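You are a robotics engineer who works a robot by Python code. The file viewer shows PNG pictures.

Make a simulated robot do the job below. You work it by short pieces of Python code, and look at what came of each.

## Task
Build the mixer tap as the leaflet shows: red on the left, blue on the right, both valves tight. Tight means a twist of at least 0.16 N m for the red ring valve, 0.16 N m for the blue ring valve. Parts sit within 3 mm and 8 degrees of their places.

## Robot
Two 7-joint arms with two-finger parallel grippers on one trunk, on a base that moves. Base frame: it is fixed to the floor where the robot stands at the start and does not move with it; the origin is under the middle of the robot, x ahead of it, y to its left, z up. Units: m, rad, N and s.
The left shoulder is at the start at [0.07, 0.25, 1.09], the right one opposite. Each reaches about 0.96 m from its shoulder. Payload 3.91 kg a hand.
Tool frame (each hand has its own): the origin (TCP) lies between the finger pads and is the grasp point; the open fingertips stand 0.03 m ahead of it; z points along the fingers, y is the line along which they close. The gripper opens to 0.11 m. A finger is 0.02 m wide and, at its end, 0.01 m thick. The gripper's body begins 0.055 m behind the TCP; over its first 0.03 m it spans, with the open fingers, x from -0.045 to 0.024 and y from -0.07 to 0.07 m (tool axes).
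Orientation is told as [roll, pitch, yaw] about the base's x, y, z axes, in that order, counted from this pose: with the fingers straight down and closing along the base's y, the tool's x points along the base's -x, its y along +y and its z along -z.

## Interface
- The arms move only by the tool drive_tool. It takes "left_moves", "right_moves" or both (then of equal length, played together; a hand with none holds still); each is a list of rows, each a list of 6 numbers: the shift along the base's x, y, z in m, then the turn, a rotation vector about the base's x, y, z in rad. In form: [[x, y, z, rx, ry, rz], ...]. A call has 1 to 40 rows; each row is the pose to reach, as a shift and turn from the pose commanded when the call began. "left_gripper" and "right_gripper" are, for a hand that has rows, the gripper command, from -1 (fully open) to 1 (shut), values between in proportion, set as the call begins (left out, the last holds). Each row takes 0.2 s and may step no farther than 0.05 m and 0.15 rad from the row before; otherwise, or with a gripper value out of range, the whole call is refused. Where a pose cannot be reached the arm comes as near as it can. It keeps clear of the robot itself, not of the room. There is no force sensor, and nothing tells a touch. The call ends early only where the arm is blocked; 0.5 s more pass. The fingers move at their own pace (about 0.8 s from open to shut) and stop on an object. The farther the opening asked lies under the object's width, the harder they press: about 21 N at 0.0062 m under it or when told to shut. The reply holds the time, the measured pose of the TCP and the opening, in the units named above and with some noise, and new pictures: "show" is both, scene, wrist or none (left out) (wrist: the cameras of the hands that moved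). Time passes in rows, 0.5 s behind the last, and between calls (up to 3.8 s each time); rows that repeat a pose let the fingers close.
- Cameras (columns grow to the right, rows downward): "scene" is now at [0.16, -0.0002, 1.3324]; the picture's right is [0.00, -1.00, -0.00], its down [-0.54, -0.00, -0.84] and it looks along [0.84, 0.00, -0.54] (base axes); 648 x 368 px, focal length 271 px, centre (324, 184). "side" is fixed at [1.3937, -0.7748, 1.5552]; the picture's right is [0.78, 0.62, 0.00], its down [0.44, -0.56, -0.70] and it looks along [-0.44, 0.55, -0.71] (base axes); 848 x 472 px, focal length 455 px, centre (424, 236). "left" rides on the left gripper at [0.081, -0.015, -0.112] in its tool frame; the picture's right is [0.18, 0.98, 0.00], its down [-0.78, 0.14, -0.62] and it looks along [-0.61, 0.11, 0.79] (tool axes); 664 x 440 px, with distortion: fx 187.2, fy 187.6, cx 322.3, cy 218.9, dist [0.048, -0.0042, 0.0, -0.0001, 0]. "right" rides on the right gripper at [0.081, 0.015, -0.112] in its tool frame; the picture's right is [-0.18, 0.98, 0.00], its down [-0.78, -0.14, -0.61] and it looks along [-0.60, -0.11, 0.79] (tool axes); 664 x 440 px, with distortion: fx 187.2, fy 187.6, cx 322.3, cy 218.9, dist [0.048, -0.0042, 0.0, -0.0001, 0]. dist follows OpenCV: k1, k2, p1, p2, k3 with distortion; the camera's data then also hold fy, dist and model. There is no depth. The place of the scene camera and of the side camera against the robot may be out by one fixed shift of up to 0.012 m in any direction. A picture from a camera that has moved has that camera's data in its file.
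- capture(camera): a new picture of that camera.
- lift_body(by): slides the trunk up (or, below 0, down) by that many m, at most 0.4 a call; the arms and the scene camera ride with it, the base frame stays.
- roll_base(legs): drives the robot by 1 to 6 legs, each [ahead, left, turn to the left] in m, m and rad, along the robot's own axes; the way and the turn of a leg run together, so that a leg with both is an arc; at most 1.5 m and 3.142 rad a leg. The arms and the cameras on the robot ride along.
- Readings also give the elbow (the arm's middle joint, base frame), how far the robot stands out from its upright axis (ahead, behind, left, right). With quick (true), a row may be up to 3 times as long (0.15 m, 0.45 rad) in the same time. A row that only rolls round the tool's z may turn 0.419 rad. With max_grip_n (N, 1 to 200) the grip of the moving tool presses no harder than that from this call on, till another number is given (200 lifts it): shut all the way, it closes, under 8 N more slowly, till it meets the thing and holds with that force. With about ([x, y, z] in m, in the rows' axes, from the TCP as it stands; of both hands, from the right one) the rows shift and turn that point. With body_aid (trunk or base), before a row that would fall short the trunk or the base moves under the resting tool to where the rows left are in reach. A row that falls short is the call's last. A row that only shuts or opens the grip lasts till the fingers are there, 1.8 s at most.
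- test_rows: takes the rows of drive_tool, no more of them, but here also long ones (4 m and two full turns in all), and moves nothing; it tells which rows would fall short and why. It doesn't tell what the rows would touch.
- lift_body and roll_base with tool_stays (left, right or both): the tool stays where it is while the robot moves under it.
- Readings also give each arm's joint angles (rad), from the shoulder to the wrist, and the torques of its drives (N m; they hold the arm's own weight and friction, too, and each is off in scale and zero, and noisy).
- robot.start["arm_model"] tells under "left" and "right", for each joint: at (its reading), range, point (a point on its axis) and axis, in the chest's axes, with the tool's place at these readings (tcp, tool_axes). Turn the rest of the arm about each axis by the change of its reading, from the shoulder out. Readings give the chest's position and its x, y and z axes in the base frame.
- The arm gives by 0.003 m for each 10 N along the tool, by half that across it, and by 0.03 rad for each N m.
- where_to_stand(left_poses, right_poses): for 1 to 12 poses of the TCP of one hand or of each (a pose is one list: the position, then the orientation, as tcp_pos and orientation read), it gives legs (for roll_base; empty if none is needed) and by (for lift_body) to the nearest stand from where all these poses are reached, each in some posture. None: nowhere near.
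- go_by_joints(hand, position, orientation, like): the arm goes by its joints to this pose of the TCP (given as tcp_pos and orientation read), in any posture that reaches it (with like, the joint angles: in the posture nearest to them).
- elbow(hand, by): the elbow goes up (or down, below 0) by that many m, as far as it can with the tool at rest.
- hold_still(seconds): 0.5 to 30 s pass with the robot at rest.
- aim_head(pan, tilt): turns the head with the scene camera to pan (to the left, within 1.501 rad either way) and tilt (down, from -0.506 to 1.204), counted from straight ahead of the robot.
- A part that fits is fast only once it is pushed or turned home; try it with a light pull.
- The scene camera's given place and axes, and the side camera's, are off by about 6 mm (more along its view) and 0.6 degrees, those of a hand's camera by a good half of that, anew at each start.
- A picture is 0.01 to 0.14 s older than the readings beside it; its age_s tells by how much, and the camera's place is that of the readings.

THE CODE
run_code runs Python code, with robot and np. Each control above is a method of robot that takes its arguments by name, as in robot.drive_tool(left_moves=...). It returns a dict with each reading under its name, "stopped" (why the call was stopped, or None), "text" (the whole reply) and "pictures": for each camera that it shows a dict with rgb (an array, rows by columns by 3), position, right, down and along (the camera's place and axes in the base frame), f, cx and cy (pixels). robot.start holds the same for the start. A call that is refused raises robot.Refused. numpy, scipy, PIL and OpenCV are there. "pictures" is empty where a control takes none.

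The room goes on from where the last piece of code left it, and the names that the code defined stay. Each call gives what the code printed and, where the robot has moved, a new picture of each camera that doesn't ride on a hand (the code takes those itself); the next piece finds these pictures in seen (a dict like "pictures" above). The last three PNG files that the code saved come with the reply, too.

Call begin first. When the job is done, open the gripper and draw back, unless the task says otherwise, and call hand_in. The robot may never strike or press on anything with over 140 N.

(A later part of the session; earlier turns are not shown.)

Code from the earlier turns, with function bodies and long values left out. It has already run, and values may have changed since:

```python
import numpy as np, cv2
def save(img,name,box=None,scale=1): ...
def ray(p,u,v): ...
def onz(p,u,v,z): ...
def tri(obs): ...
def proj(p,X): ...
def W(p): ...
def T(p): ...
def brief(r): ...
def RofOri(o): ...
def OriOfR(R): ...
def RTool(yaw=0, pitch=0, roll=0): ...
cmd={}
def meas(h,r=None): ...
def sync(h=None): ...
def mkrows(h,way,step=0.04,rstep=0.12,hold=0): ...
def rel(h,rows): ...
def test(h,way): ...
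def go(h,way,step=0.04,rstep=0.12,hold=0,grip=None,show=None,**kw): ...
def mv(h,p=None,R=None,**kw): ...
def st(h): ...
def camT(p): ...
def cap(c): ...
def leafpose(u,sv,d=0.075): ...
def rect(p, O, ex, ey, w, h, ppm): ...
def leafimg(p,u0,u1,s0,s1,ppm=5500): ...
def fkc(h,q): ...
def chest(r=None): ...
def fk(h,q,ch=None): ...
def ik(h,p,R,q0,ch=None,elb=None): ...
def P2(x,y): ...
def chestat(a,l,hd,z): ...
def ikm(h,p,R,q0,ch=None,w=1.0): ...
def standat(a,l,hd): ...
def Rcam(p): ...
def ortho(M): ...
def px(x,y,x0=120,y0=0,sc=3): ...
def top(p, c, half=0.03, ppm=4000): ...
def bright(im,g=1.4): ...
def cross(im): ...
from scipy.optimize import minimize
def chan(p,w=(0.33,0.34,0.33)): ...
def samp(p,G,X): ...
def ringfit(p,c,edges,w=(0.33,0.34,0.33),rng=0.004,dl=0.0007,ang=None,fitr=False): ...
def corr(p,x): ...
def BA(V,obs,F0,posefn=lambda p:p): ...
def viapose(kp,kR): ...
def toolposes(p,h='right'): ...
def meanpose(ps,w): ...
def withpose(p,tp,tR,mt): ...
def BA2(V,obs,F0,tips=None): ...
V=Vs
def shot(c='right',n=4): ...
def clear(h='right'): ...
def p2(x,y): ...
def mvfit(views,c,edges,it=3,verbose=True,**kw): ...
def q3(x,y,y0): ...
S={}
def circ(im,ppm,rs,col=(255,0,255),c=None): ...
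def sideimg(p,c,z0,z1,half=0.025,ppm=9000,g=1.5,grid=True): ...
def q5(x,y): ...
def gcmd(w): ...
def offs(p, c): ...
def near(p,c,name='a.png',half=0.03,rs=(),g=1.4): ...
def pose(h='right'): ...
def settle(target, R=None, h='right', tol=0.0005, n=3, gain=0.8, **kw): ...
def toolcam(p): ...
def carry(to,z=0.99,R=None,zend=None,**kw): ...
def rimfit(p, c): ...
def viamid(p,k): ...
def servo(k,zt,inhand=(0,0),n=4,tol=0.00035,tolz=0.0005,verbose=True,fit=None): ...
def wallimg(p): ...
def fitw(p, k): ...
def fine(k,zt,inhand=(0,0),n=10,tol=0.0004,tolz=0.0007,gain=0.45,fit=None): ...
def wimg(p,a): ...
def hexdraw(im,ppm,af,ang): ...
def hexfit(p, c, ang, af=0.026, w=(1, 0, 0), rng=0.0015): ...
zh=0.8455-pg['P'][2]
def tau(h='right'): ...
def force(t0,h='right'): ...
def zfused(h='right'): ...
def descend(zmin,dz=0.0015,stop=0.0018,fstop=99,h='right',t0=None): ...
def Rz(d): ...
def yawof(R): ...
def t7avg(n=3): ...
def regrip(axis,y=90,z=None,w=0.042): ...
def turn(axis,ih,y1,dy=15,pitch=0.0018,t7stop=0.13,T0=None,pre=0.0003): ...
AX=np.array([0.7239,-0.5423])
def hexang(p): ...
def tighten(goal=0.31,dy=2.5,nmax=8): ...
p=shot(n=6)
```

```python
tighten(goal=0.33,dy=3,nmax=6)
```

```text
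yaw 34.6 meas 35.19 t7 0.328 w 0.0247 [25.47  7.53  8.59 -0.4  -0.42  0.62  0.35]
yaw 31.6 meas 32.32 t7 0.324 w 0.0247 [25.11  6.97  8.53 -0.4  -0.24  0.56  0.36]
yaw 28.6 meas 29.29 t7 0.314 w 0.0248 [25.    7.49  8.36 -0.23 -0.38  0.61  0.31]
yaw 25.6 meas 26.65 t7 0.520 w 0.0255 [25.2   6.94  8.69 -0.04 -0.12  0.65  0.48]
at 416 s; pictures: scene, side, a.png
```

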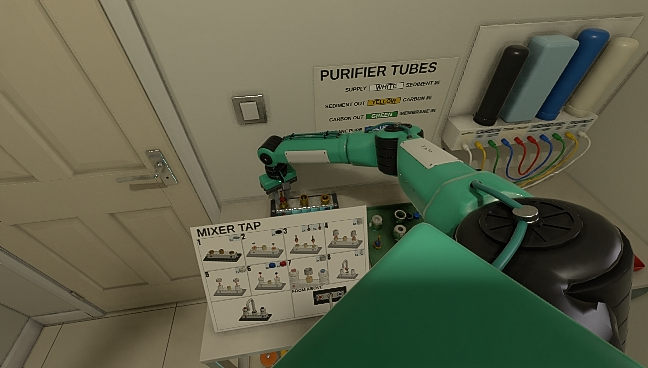

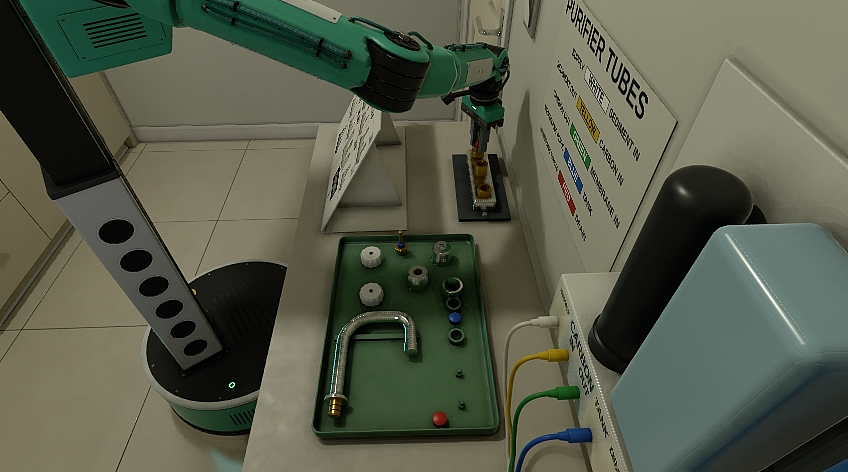

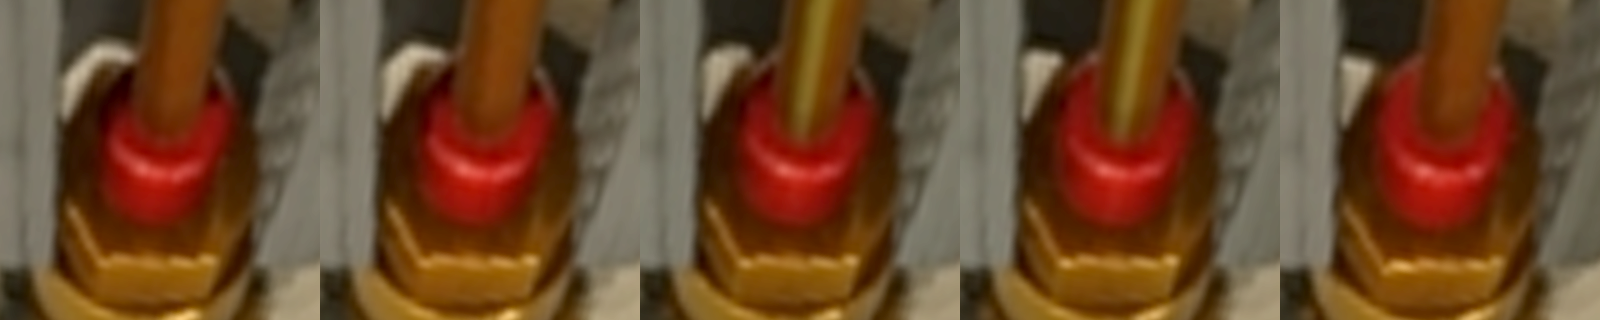

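```python
mv('right',grip=gcmd(0.04),hold=4);print(t7avg(5))
mv('right',cmd['right'][0]+[0,0,0.06],step=0.015)
mv('right',[0.71,-0.57,0.99],RTool(0),hold=1)
p=shot(n=6);RVs=[p]
go('right',[([0.665,-0.80,1.0],None),([0.56,-0.88,1.0],RTool(40)),([0.535,-0.86,0.96],None)],hold=2);st('right')
pv=shot(n=8);hb=np.array([0.5295,-0.8329,0.8455])
save(np.hstack([cross(bright(top(q,hb,0.025,10000),1.6)) for q in(pv,V[1],V[11])]),'b.png')
save(np.hstack([sideimg(p,S['r'],0.86,0.95,0.025,7000),cv2.resize(bright(p['rgb'][60:186,240:400],1.3),(800,630),interpolation=cv2.INTER_CUBIC)[:629+1]][:1]+[]),'a.png')
```

```text
0.01
right t 425.7 p [ 0.5358 -0.8616  0.9609] err [ 0.8021 -1.613   0.9   ] rpy [ 0.17  0.29 40.12] w 0.0402 
   q [0.712, 1.607, -1.431, 2.005, 1.253, -0.918, 0.414] tau [5.85, 15.86, 7.27, 0.48, -0.02, 0.05, 0.05] elb [ 0.3905 -1.1139  1.3825] chz 1.3827
at 426 s; pictures: scene, side, b.png, a.png
```

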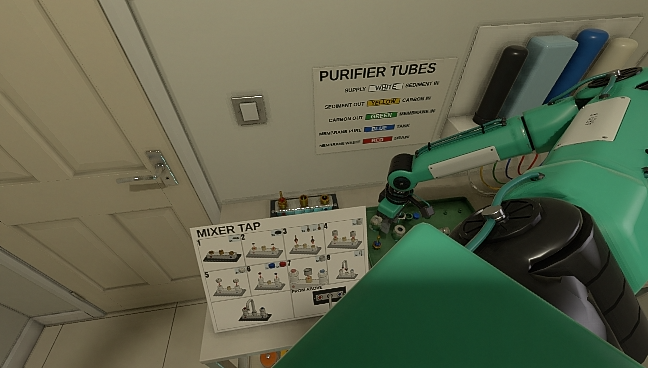

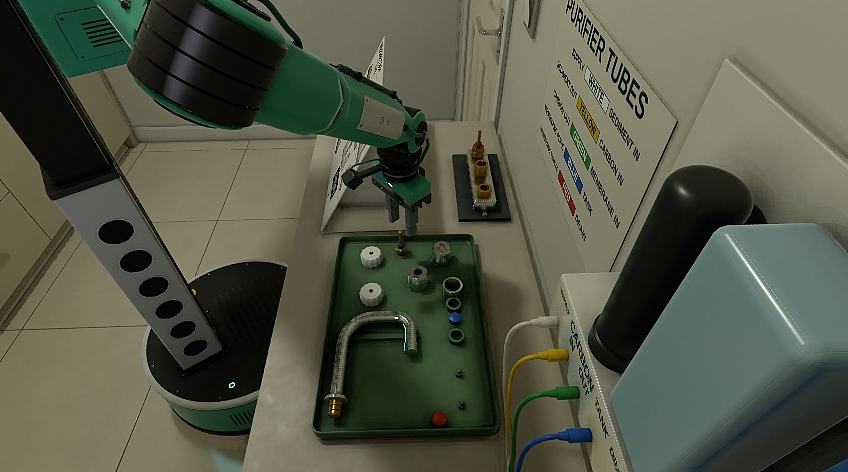

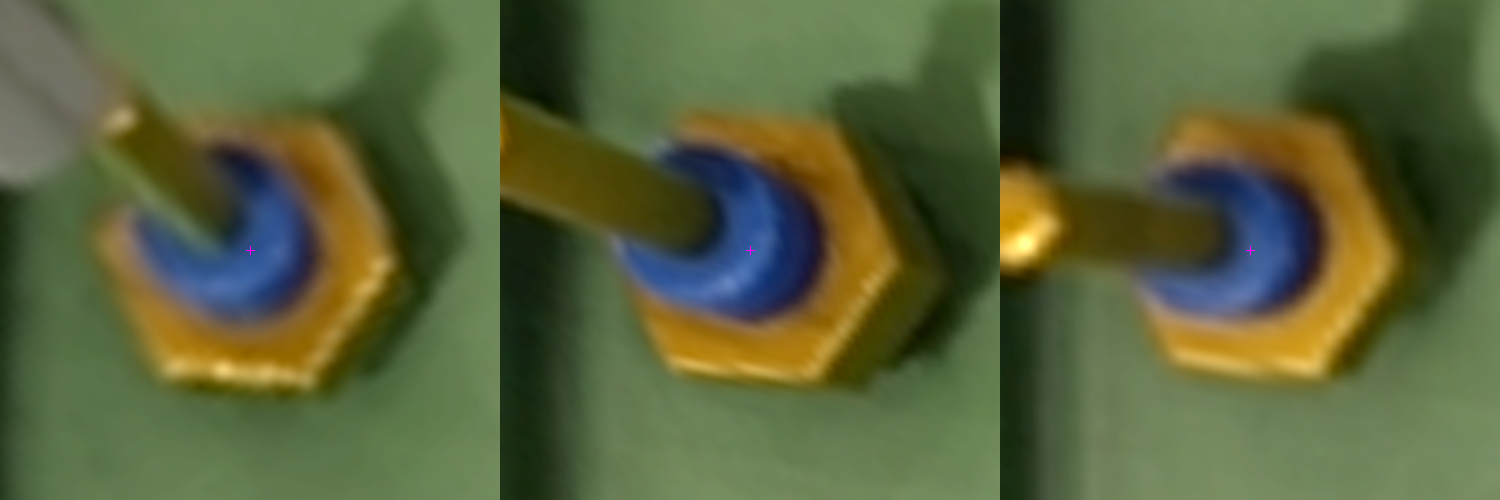

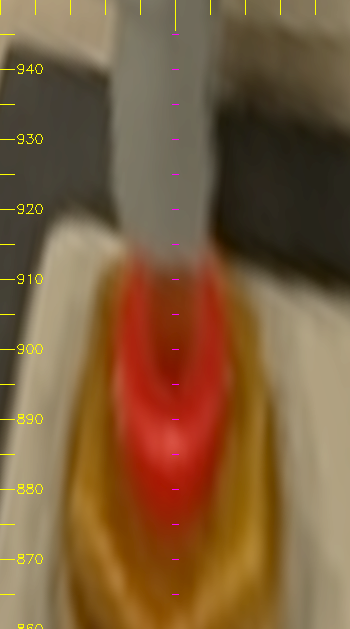

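```python
hb=np.array([0.5296,-0.8326,0.8455])
go('right',[([hb[0],hb[1],0.945],RTool(55.4))],hold=1,grip=gcmd(0.038))
mv('right',[hb[0],hb[1],0.885],step=0.015,hold=2);st('right');print(clear())
def hexfit(p,c,ang,af=0.0252):
    img=np.asarray(p['rgb'],float);G=img[...,0]-0.9*img[...,1]+0.3*(img[...,0]-img[...,2])
    t=np.linspace(-0.4,0.4,9)*af/np.sqrt(3)
    def sc(x):
        cc=np.array([c[0]+x[0]/1000,c[1]+x[1]/1000,c[2]]);tot=0
        for k in range(6):
            th=np.radians(ang+x[2]+60*k);n=np.array([np.cos(th),np.sin(th),0]);tt=np.array([-n[1],n[0],0])
            X=cc+n*af/2+t[:,None]*tt
            v=samp(p,G,np.stack([X-n*0.0008,X+n*0.0008]));tot+=np.mean(np.tanh((v[0]-v[1])/25))
        return -tot
    o=minimize(sc,[0,0,0],method='Nelder-Mead',options={'initial_simplex':np.vstack([np.zeros(3),np.diag([0.7,0.7,3])]),'xatol':0.02})
    return np.array([c[0]+o.x[0]/1000,c[1]+o.x[1]/1000,c[2]]),ang+o.x[2],-o.fun
p=shot(n=6);c,ang,scv=hexfit(p,hb,55.4);print(c,ang,scv,offs(p,c))
save(np.hstack([hexdraw(cross(bright(top(p,c,0.03,10000),1.6)),10000,0.0252,ang+30),cv2.resize(bright(p['rgb'][130:250,260:390],1.4),(650,600),interpolation=cv2.INTER_CUBIC)]),'a.png')
```

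```text
right t 428.4 p [ 0.5302 -0.8343  0.8859] err [ 0.5788 -1.7222  0.9   ] rpy [ 0.11  0.11 55.64] w 0.0382 
   q [0.744, 1.443, -1.576, 1.897, 1.124, -0.843, 0.262] tau [7.17, 15.01, 6.63, 0.64, 0.13, 0.11, -0.04] elb [ 0.4193 -1.0835  1.3276] chz 1.3815
0.08036916242089674
[ 0.5273 -0.8328  0.8455] 60.04095217967509 0.05041936446664146 [ -2.5004   0.9951 -40.1026]
at 428 s; pictures: scene, side, a.png
```

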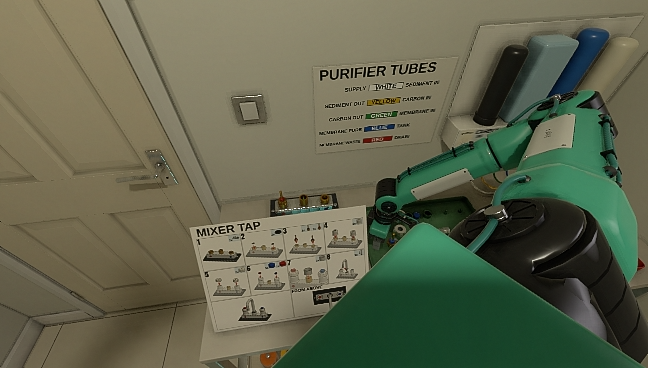

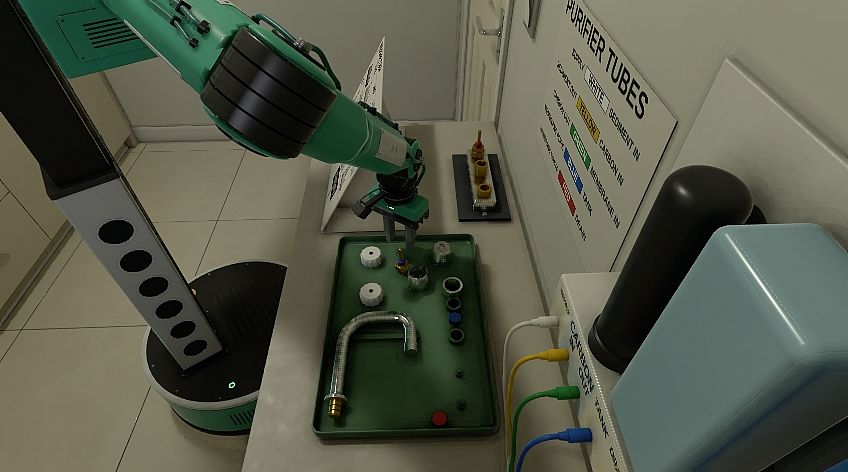

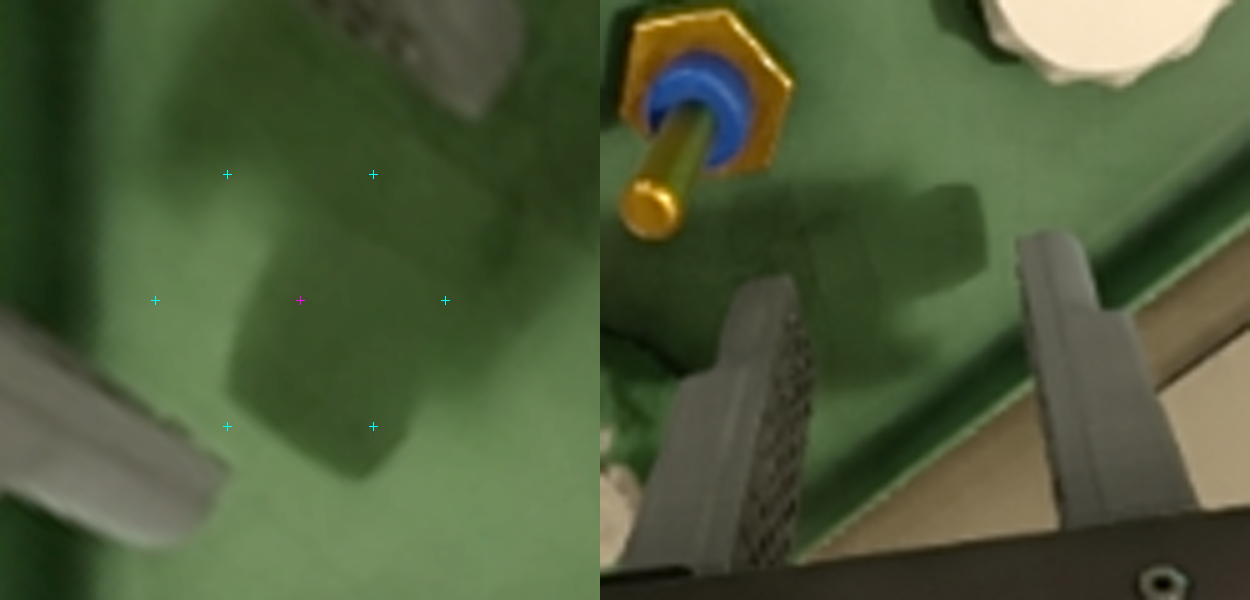

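```python
p1=p
print(onz(p1,*px(105,92,260,130,5),0.8455))
mv('right',[hb[0],hb[1]-0.003,0.96],step=0.02)
mv('right',[0.56,-0.93,1.0],RTool(0),hold=2,grip=-1)
p2_=shot(n=6)
def trayimg(p,z=0.845): return bright(rect(p,[0.70,-0.78,z],[0,-1,0],[-1,0,0],0.30,0.30,2400),1.3)
save(np.hstack([trayimg(V[0]),trayimg(p2_)]),'a.png')
```

```text
[ 0.5299 -0.8815  0.8455]
at 432 s; pictures: scene, side, a.png
```

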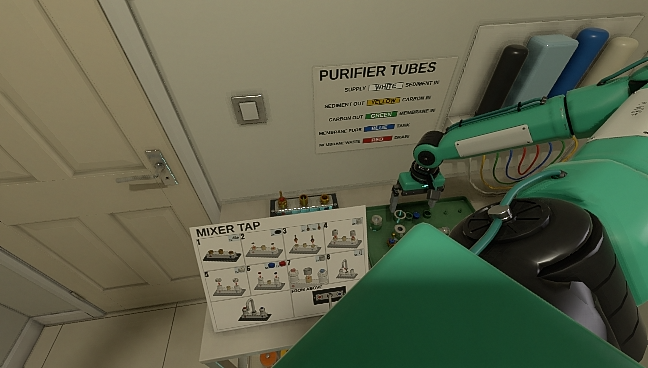

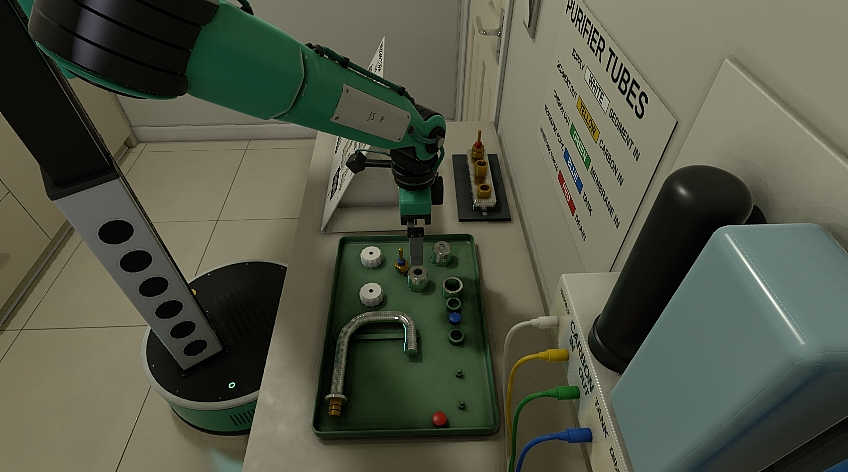

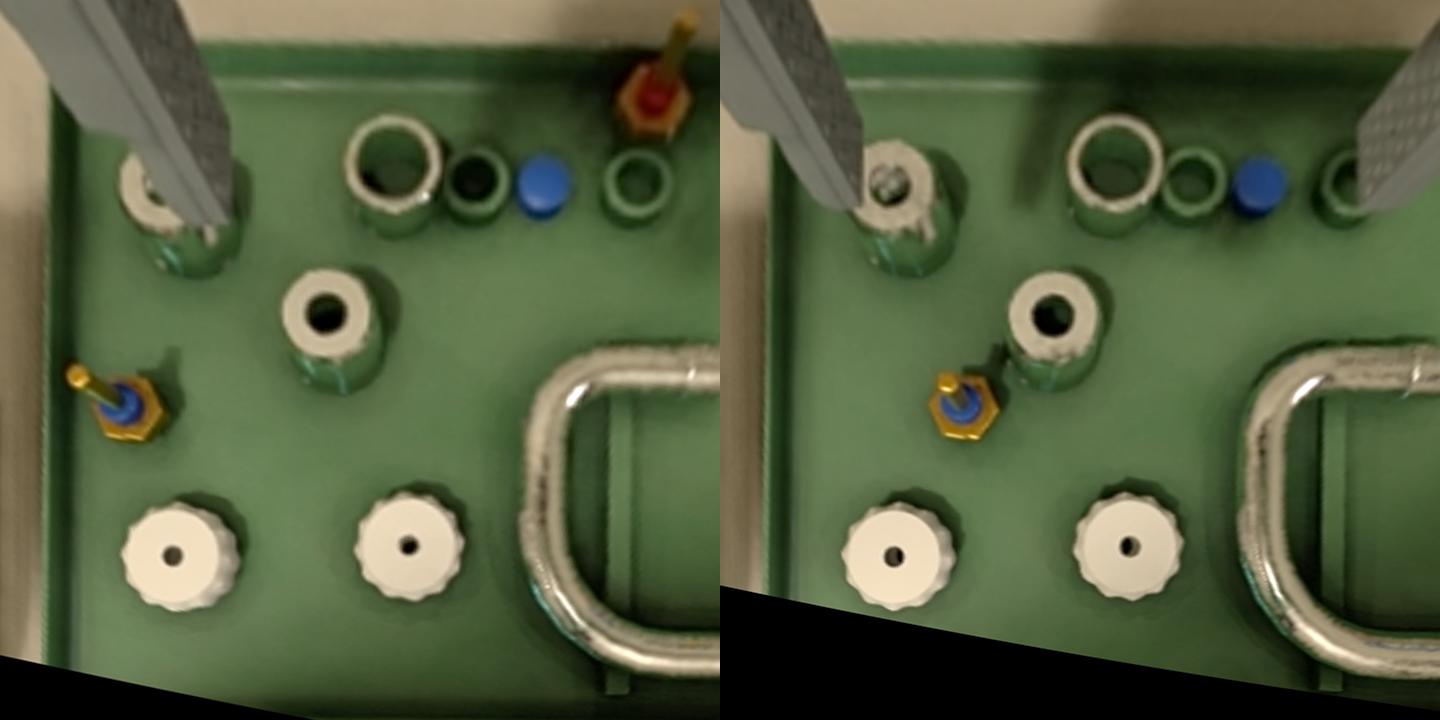

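```python
hb=np.array([0.5302,-0.8815,0.8455]);c,ang,scv=hexfit(p2_,hb,55.4);print(c,ang,scv)
go('right',[([hb[0],hb[1],0.96],RTool(-4.6))],hold=3,grip=gcmd(0.035))
p=shot(n=4);c,ang,scv=hexfit(p,hb,55.4);print(c,ang,scv,offs(p,c))
if scv>3:
    mv('right',[c[0],c[1],0.90],step=0.012,hold=2);st('right');print(clear())
    p=shot(n=6);c,ang,scv=hexfit(p,c,55.4);print(c,ang,scv,offs(p,c))
save(np.hstack([hexdraw(cross(bright(top(p,c,0.03,10000),1.6)),10000,0.0252,ang+30),cv2.resize(bright(p['rgb'][130:250,260:390],1.4),(650,600),interpolation=cv2.INTER_CUBIC)]),'a.png')
```

```text
[ 0.5306 -0.8812  0.8455] 56.07020571889175 4.407900837530084
[ 0.53   -0.8809  0.8455] 53.63843524149432 3.256291277471503 [  -0.3767    0.2533 -115.0981]
right t 434.9 p [ 0.529  -0.8811  0.8986] err [-0.9704 -0.1699 -1.4   ] rpy [ 0.    0.46 -4.29] w 0.0351 
   q [0.679, 1.545, -1.536, 1.901, 1.194, -0.784, 1.192] tau [6.24, 17.54, 6.28, 0.73, -0.01, 0.12, 0.06] elb [ 0.402  -1.1051  1.3589] chz 1.3815
0.12509841885096706
[ 0.5294 -0.8803  0.8455] 54.573555033983325 2.977431847754452 [ -0.27     0.5855 -53.7449]
at 435 s; pictures: scene, side, a.png
```

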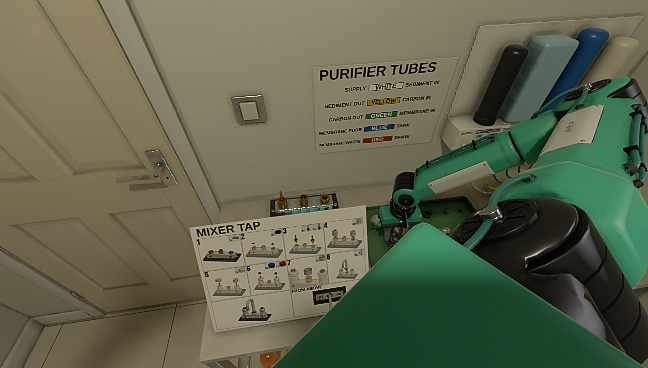

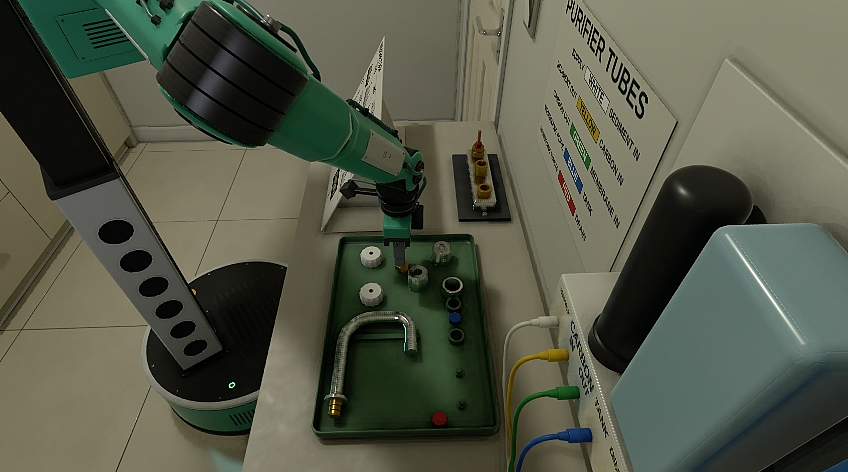

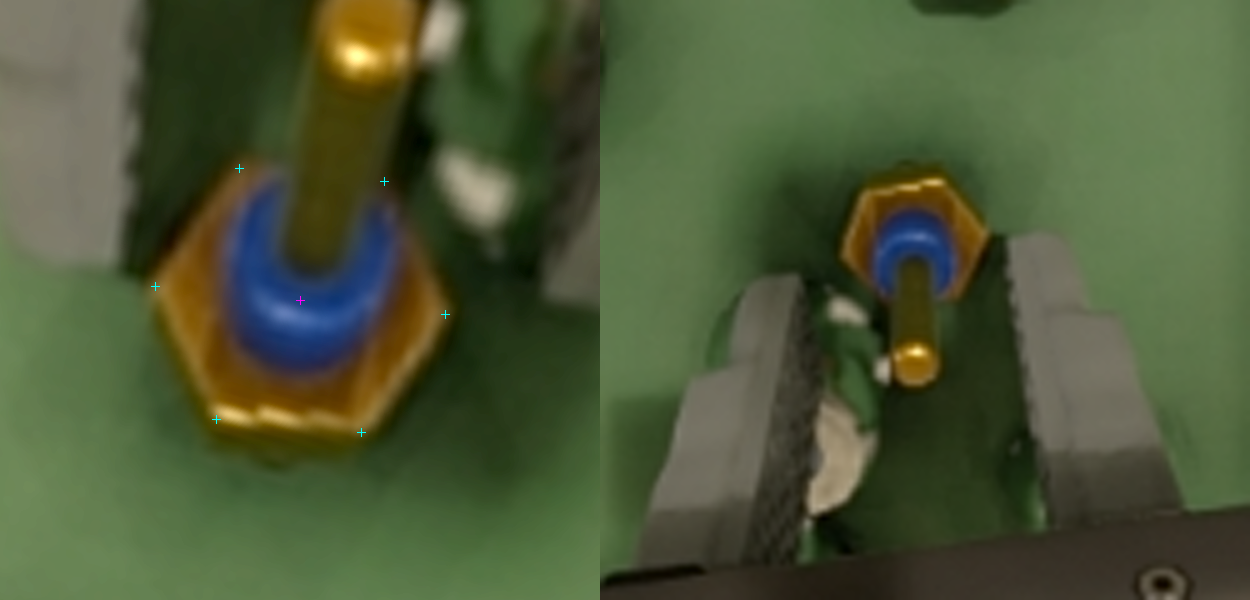

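```python
mv('right',cmd['right'][0]+[0,0.0004,-0.0305],step=0.006,hold=2);st('right')
p=shot(n=4);c,ang,scv=hexfit(p,c,55.4);print(c,ang,scv,offs(p,c))
if scv>2 and np.abs(offs(p,c)[:2]).max()<2:
    mv('right',grip=1,hold=7,max_grip_n=6);st('right')
    mv('right',grip=1,hold=3,max_grip_n=200)
    pg=shot(n=4);print(pg['P'])
    mv('right',cmd['right'][0]+[0,0,0.012],step=0.004)
    mv('right',cmd['right'][0]+[0,0,0.07],step=0.02,hold=1);st('right')
    p=shot(n=6);tc=toolcam(p)
    zh=0.8455-pg['P'][2];c,ang,scv=hexfit(tc,[0,0,zh],60);print('in hand',c*1000,ang)
    save(np.hstack([hexdraw(cross(bright(top(tc,[0,0,zh],0.03,10000),1.6)),10000,0.0252,ang+30),cv2.resize(bright(p['rgb'][130:250,260:390],1.4),(650,600),interpolation=cv2.INTER_CUBIC)]),'a.png')
```

```text
right t 436.6 p [ 0.5308 -0.8815  0.8687] err [ 0.7658 -1.0007 -0.8   ] rpy [ 0.    0.46 -4.29] w 0.0351 
   q [0.648, 1.487, -1.55, 1.836, 1.166, -0.742, 1.206] tau [7.02, 17.87, 6.01, 0.66, -0.02, 0.12, 0.08] elb [ 0.4117 -1.0936  1.3394] chz 1.3815
[ 0.5294 -0.8808  0.8455] 55.47815026342654 2.5745490241945346 [ -1.1799   0.1488 -23.702 ]
right t 439.2 p [ 0.5305 -0.8813  0.8686] err [ 0.5377 -0.8059 -0.9   ] rpy [ 0.06  0.34 -4.23] w 0.0252 
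   q [0.646, 1.487, -1.55, 1.838, 1.162, -0.742, 1.21] tau [6.7, 17.39, 6.08, 0.24, -0.02, 0.22, 0.03] elb [ 0.4117 -1.0936  1.3394] chz 1.3815
[ 0.5306 -0.8808  0.8691]
right t 442.2 p [ 0.5299 -0.8812  0.9517] err [-0.1134 -0.6443  0.2   ] rpy [ 0.06  0.46 -4.23] w 0.025 
   q [0.698, 1.639, -1.464, 1.998, 1.257, -0.862, 1.155] tau [5.46, 16.28, 6.99, -0.06, 0.08, 0.05, 0.01] elb [ 0.3811 -1.1176  1.3857] chz 1.3815
in hand [ -1.2571   0.2191 -23.6305] 61.390414429977
at 442 s; pictures: scene, side, a.png
```

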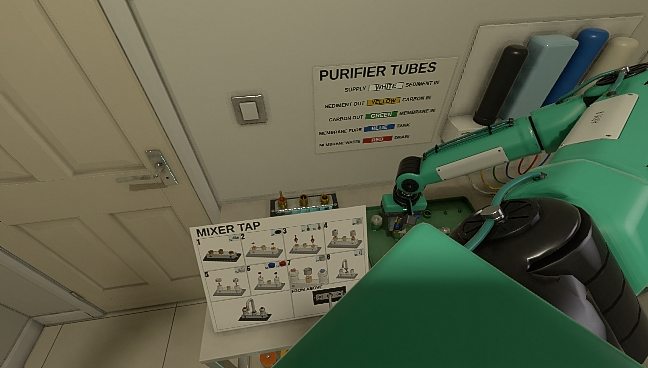

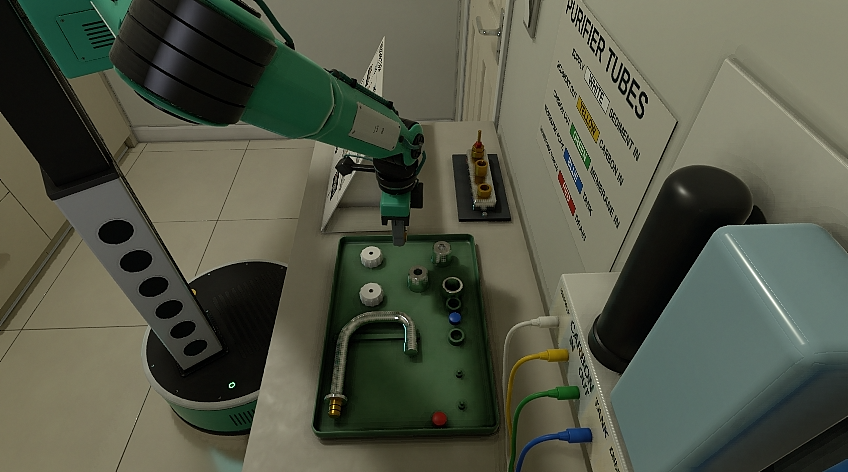

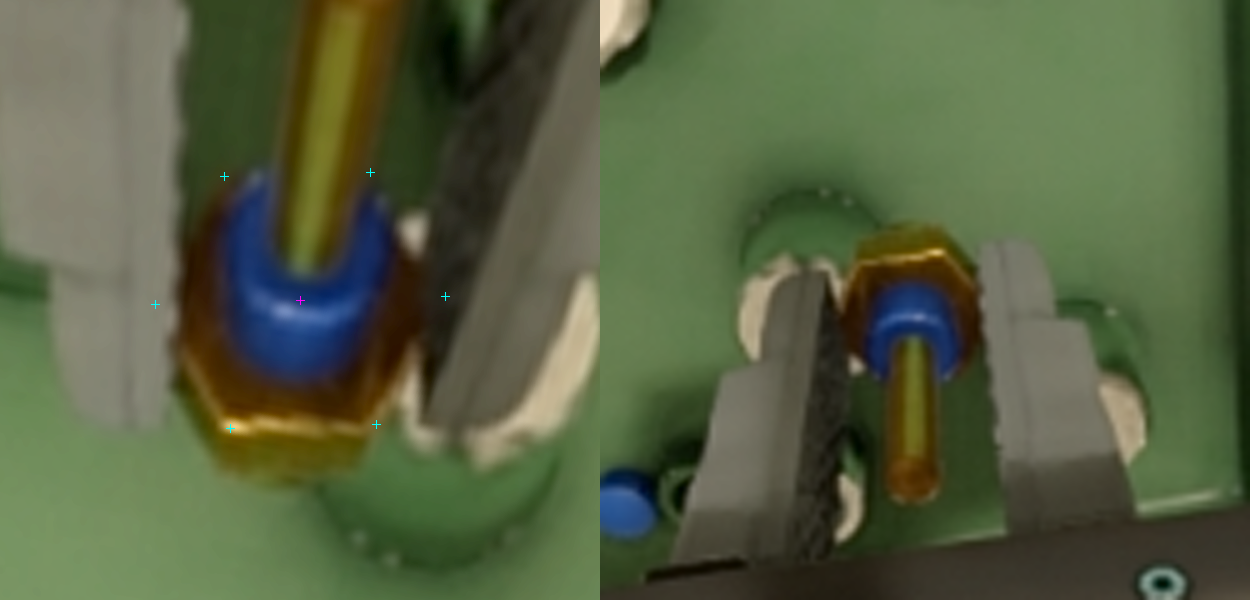

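```python
carry(S['b'],z=1.0,R=RTool(0),zend=0.945);st('right')
ih=np.array([-0.0006,0.0004])
p,c=servo('b',0.9335,ih,n=2,tol=0.0005,tolz=0.001)
p,c,ok=fine('b',0.9315,ih,tol=0.0004);st('right')
im1=near(p,c,None,rs=[0.01,0.0155])
T0=tau()
if ok: descend(0.913)
p=shot(n=6);c=viamid(p,'b');print(offs(p,c));save(np.vstack([im1,near(p,c,None,rs=[0.01,0.0155])]),'a.png')
```

```text
right t 445.3 p [ 0.7207 -0.6914  0.9452] err [-0.8129  0.6934  0.2   ] rpy [ 0.06  0.   -0.11] w 0.025 
   q [0.99, 1.056, -1.365, 1.384, 1.342, -1.218, 0.946] tau [19.27, 10.95, 8.9, 0.12, 0.07, 0.07, 0.0] elb [ 0.4969 -0.9588  1.2688] chz 1.3833
servo [  0.7101  -0.8944 -11.7401] [ 0.7209 -0.6918  0.9452] [ 0.721  -0.6923  0.882 ]
servo [-0.3918  0.3156  0.099 ] [ 0.7223 -0.6928  0.9334] [ 0.7214 -0.6921  0.882 ]
fine [-0.39  0.32 -1.9 ]; fine [-0.78  0.02 -0.87]; fine [ 0.47  0.77 -0.09]; fine [0.28 0.76 0.29]; fine [ 0.41  0.43 -0.16]; fine [-0.08 -0.42 -0.17]; fine [-0.09 -0.4  -0.09]; fine [-0.18 -0.17  0.11]; 
right t 449.9 p [ 0.7222 -0.6927  0.9316] err [ 0.2685 -0.5726  0.4307] rpy [-0.11  0.06 -0.05] w 0.025 
   q [0.97, 1.04, -1.367, 1.356, 1.337, -1.197, 0.935] tau [18.48, 11.28, 9.0, 0.14, 0.12, 0.25, -0.01] elb [ 0.4977 -0.9598  1.2611] chz 1.3833
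z 0.9297 P [ 0.7213 -0.6915  0.9298] err [-0.7  0.7  0.1] F [-0.4 -0.1  0.6] t7 -0.02
z 0.9282 P [ 0.7214 -0.6924  0.9294] err [-0.6 -0.2  1.2] F [-0.2  0.2  0.5] t7 0.06
z 0.9267 P [ 0.7217 -0.6919  0.9274] err [-0.3  0.3  0.7] F [-1.  -0.3  1.9] t7 0.04
z 0.9252 P [ 0.7215 -0.6928  0.9252] err [-0.5 -0.7  0.1] F [-0.4  0.4  0.1] t7 0.0
z 0.9237 P [ 0.7213 -0.692   0.9232] err [-0.7  0.1 -0.5] F [-0.6  0.1  0.3] t7 -0.01
z 0.9222 P [ 0.7201 -0.6915  0.923 ] err [-1.9  0.6  0.8] F [-2.2 -0.6  2. ] t7 0.05
z 0.9207 P [ 0.7202 -0.6915  0.923 ] err [-1.8  0.7  2.3] F [-2.6 -0.9  2.7] t7 -0.03
[  0.3448   0.1568 -40.2985]
at 454 s; pictures: scene, side, a.png
```

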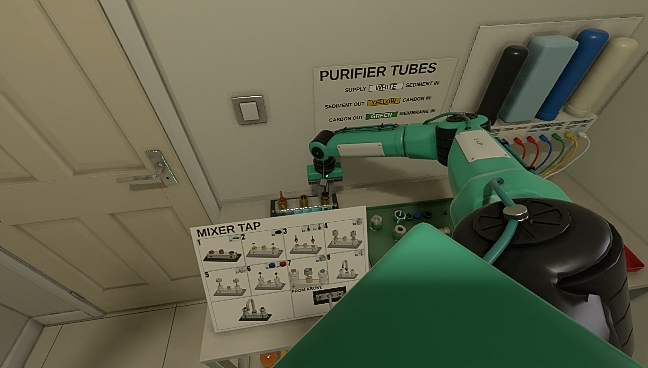

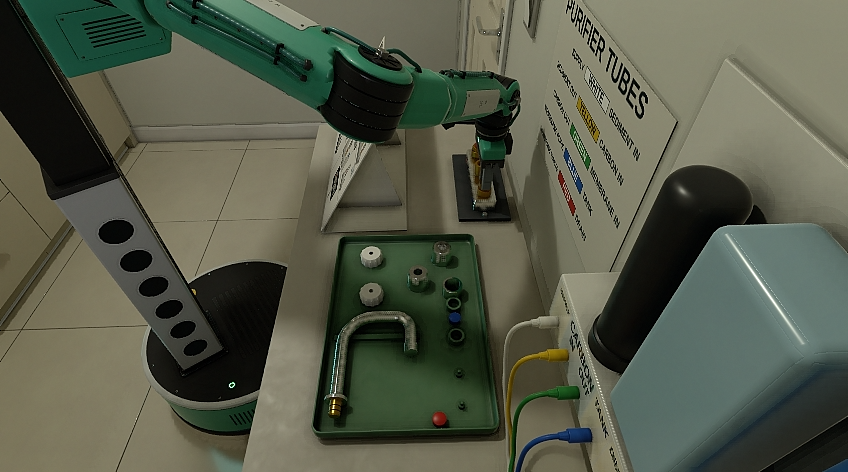

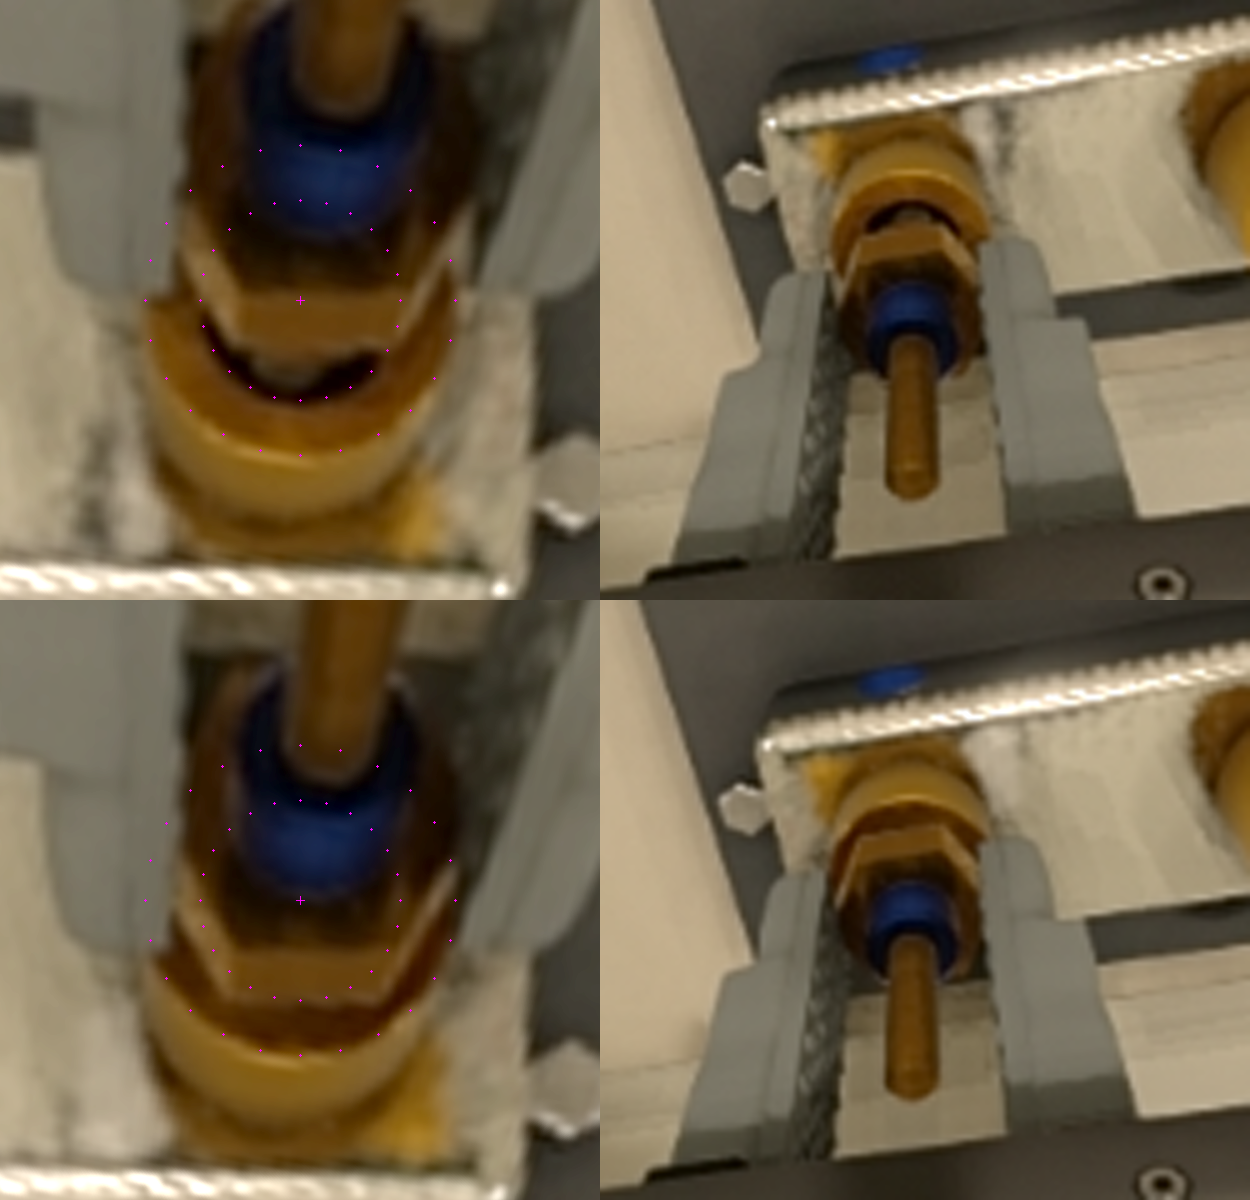

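```python
AX=np.array([0.7209,-0.6916])
mv('right',[*(AX-ih),0.9203],hold=2);print(zfused(),force(T0).round(1))
turn(AX,ih,-90,T0=T0,pitch=0.0015,pre=0.0015)
c0=cmd['right'][0].copy();z0=zfused()[2]
for z in(z0+0.001,z0+0.003):
    mv('right',[*c0[:2],z],hold=2);print(z,zfused(),force(T0).round(1))
mv('right',[*c0[:2],z0],hold=2);print(zfused(),force(T0).round(1))
total=90
```

```text
[ 0.7202 -0.6914  0.9229] [-1.8 -2.   5.3]
-15:922.6/0.03 -30:922.9/-0.01 -45:922.3/0.06 -60:923.1/0.04 -75:922.7/0.07 -90:922.2/0.02 F [3.1 2.4 3.4] P [ 0.7212 -0.6911  0.9222]
0.9232139807418661 [ 0.7212 -0.6911  0.9223] [ 3.2  2.7 -0.1]
0.9252139807418661 [ 0.7212 -0.6911  0.9223] [ 3.9  3.7 -4.7]
[ 0.7212 -0.6911  0.9222] [ 4.3  3.7 -1.6]
at 461 s; pictures: scene, side
```

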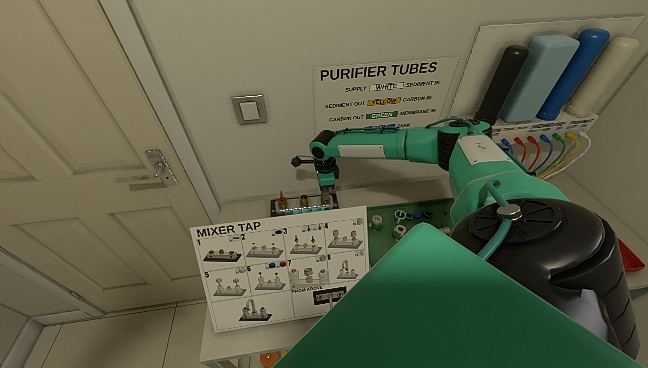

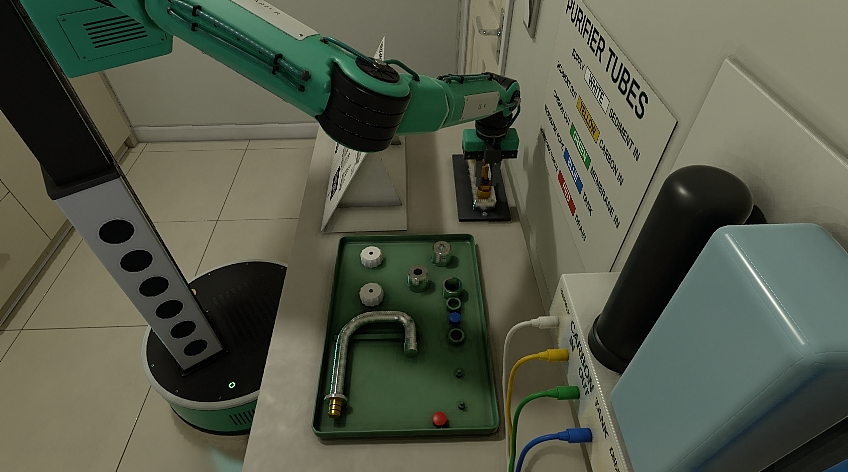

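```python
AX=np.array([0.7212,-0.6917])
for k in range(6):
    T0=regrip(AX,z=max(0.916,zfused()[2]-0.0003))
    ok=turn(AX,np.zeros(2),-90,T0=T0,pitch=0.0015)
    total+=90-yawof(cmd['right'][1])
    if not ok:break
print(total);st('right')
p=shot(n=6);_=near(toolcam(p),[0,0,zh],rs=[0.0143])
```

```text
open at [ 0.7223 -0.6916  0.9212] t7 0.04
gripped [ 0.7221 -0.6912  0.9216] 0.0245 [ 0.8 -0.6  1.7]
75:922.2/0.06 60:921.3/0.05 45:921.6/0.07 30:921.6/0.02 15:921.2/0.03 0:921.6/0.03 -15:921.9/0.04 -30:921.7/0.00 -45:921.9/0.06 -60:921.6/0.03 -75:921.4/0.02 -90:921.2/0.01 F [ 0.4 -3.2  1.6] P [ 0.7212 -0.6925  0.9212]
open at [ 0.7216 -0.6918  0.9209] t7 0.06
gripped [ 0.7219 -0.6916  0.9214] 0.0249 [-0.  -0.3 -1.9]
75:921.5/0.01 60:921.6/0.07 45:921.6/0.04 30:920.8/-0.03 15:920.9/0.06 0:921.2/0.02 -15:921.3/0.07 -30:921.3/-0.01 -45:920.7/0.01 -60:920.7/0.03 -75:921.0/0.02 -90:920.3/0.01 F [ 0.  -0.8 -0.5] P [ 0.7213 -0.692   0.9203]
open at [ 0.7209 -0.6922  0.9195] t7 0.05
gripped [ 0.7219 -0.6918  0.9212] 0.025 [ 1.4 -2.1  2. ]
75:920.5/0.05 60:920.8/0.02 45:920.8/0.08 30:920.5/0.05 15:921.2/0.10 0:920.8/0.08 -15:920.2/0.02 -30:920.5/0.05 -45:920.7/0.05 -60:920.6/0.02 -75:920.2/0.03 -90:920.3/0.01 F [-0.9 -0.3 -3.1] P [ 0.721  -0.6921  0.9203]
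open at [ 0.7213 -0.6916  0.9205] t7 0.05
gripped [ 0.7215 -0.6924  0.9211] 0.0248 [-0.7 -0.9  0.6]
75:921.1/0.00 60:920.7/0.03 45:920.8/0.04 30:920.5/0.03 15:921.1/0.03 0:921.0/0.00 -15:920.4/0.01 -30:920.6/-0.02 -45:919.5/0.06 -60:919.9/0.04 -75:920.1/0.02 -90:919.8/0.02 F [-0.5 -0.1 -0.4] P [ 0.7213 -0.6923  0.9198]
open at [ 0.7213 -0.6922  0.9188] t7 0.05
gripped [ 0.721  -0.6922  0.9186] 0.0249 [-1.3 -1.1 -2.4]
75:919.1/0.02 60:918.1/0.02 45:919.0/-0.03 30:919.4/0.02 15:919.0/0.03 0:919.3/0.03 -15:918.7/0.04 -30:918.3/0.06 -45:919.2/0.00 -60:918.6/0.08 -75:918.4/-0.02 -90:918.4/0.06 F [-0.3 -1.2  0.1] P [ 0.7209 -0.6917  0.9184]
open at [ 0.7216 -0.693   0.9179] t7 0.08
gripped [ 0.7215 -0.6926  0.9181] 0.0247 [-0.3 -0.8  0.8]
75:918.6/0.06 60:918.4/0.05 45:917.8/0.01 30:918.4/0.02 15:917.6/0.01 0:917.7/0.03 -15:918.0/0.07 -30:918.4/0.04 -45:917.2/0.04 -60:918.3/0.03 -75:917.8/0.08 -90:918.3/0.08 F [ 0.1  0.2 -0.9] P [ 0.7209 -0.6926  0.9183]
1169.9999999999998
right t 564.5 p [ 0.7197 -0.6923  0.918 ] err [-1.4687 -0.5987  0.6058] rpy [  0.06   0.   -89.83] w 0.0247 
   q [0.911, 1.019, -1.302, 1.333, 1.306, -1.199, 2.494] tau [18.29, 10.94, 9.02, 0.08, 0.01, 0.2, 0.08] elb [ 0.4926 -0.9552  1.2496] chz 1.3818
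at 564 s; pictures: scene, side, a.png
```

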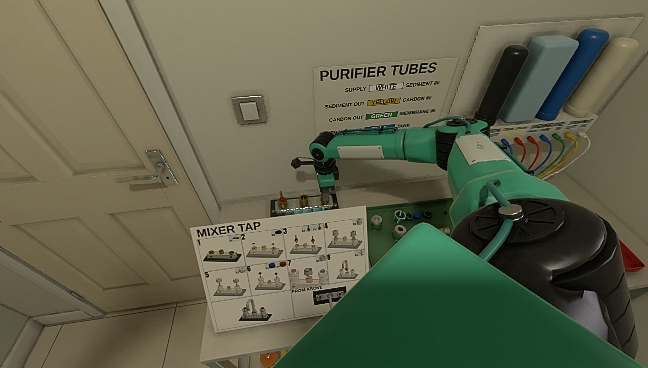

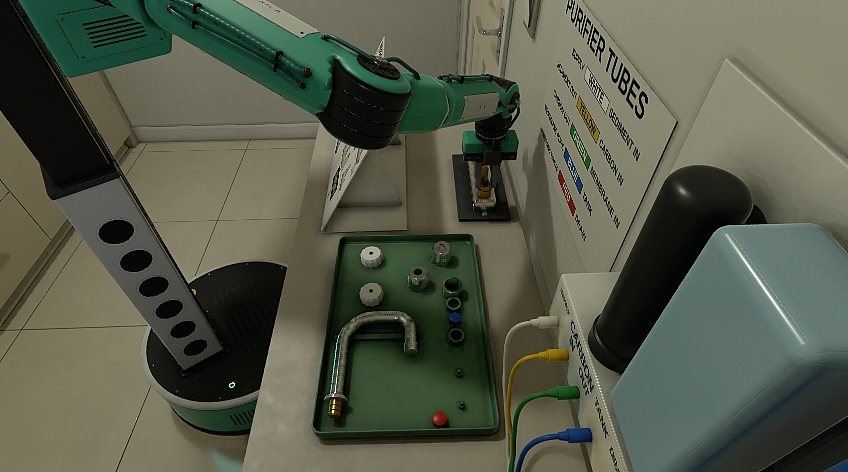

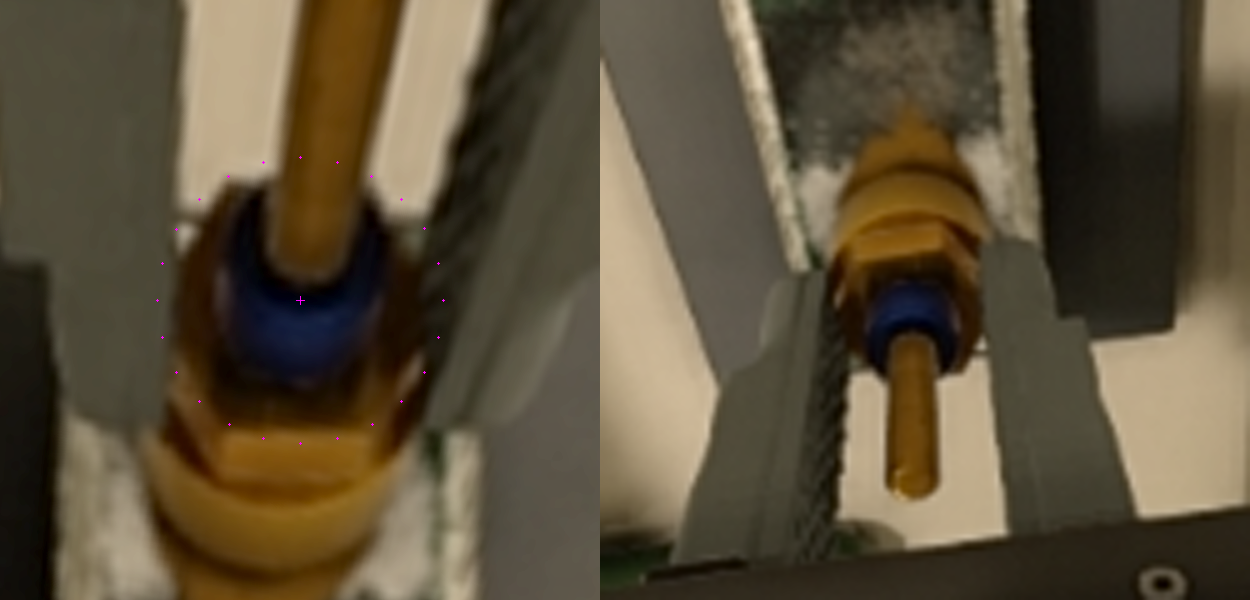

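```python
for k in range(3):
    T0=regrip(AX,z=max(0.916,zfused()[2]-0.0008))
    ok=turn(AX,np.zeros(2),-90,dy=10 if k==0 else 6,T0=T0,pitch=0.0015)
    total+=90-yawof(cmd['right'][1])
    if not ok:break
print(total);st('right')
p=shot(n=6);_=near(toolcam(p),[0,0,zh],rs=[0.0143])
```

```text
open at [ 0.7212 -0.692   0.9176] t7 0.05
gripped [ 0.7208 -0.6922  0.9185] 0.0247 [-0.4 -2.7  2.1]
80:918.5/0.03 70:918.4/0.03 60:918.3/0.04 50:918.1/0.03 40:918.3/0.05 30:918.2/0.04 20:918.4/0.04 10:917.9/0.05 0:918.6/0.05 -10:918.0/0.03 -20:918.1/0.01 -30:917.9/0.02 -40:917.7/0.03 -50:917.8/0.04 -60:917.7/-0.02 -70:918.3/0.03 -80:917.4/0.08 -90:917.3/0.08 F [ 0.7  2.5 -0.5] P [ 0.7205 -0.692   0.9173]
open at [ 0.7216 -0.6914  0.9161] t7 0.07
gripped [ 0.7209 -0.6922  0.9165] 0.025 [-0.7 -0.9  0.7]
84:916.7/0.08 78:916.3/0.12 72:916.4/0.06 66:916.4/0.04 60:916.0/0.07 54:916.1/0.06 48:916.1/0.06 42:916.2/0.06 36:916.7/0.05 30:916.5/0.04 24:916.4/0.07 18:916.4/0.14 F [-0.4 -1.   0.4] P [ 0.7212 -0.692   0.9164]
1421.9999999999998
right t 601.7 p [ 0.7198 -0.6924  0.9163] err [-1.3927 -0.6637  0.2981] rpy [ 0.17  0.23 18.57] w 0.025 
   q [0.974, 1.026, -1.4, 1.328, 1.353, -1.166, 0.6] tau [18.97, 10.07, 8.78, -0.05, 0.11, 0.4, 0.11] elb [ 0.5001 -0.9554  1.2566] chz 1.3822
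at 602 s; pictures: scene, side, a.png
```

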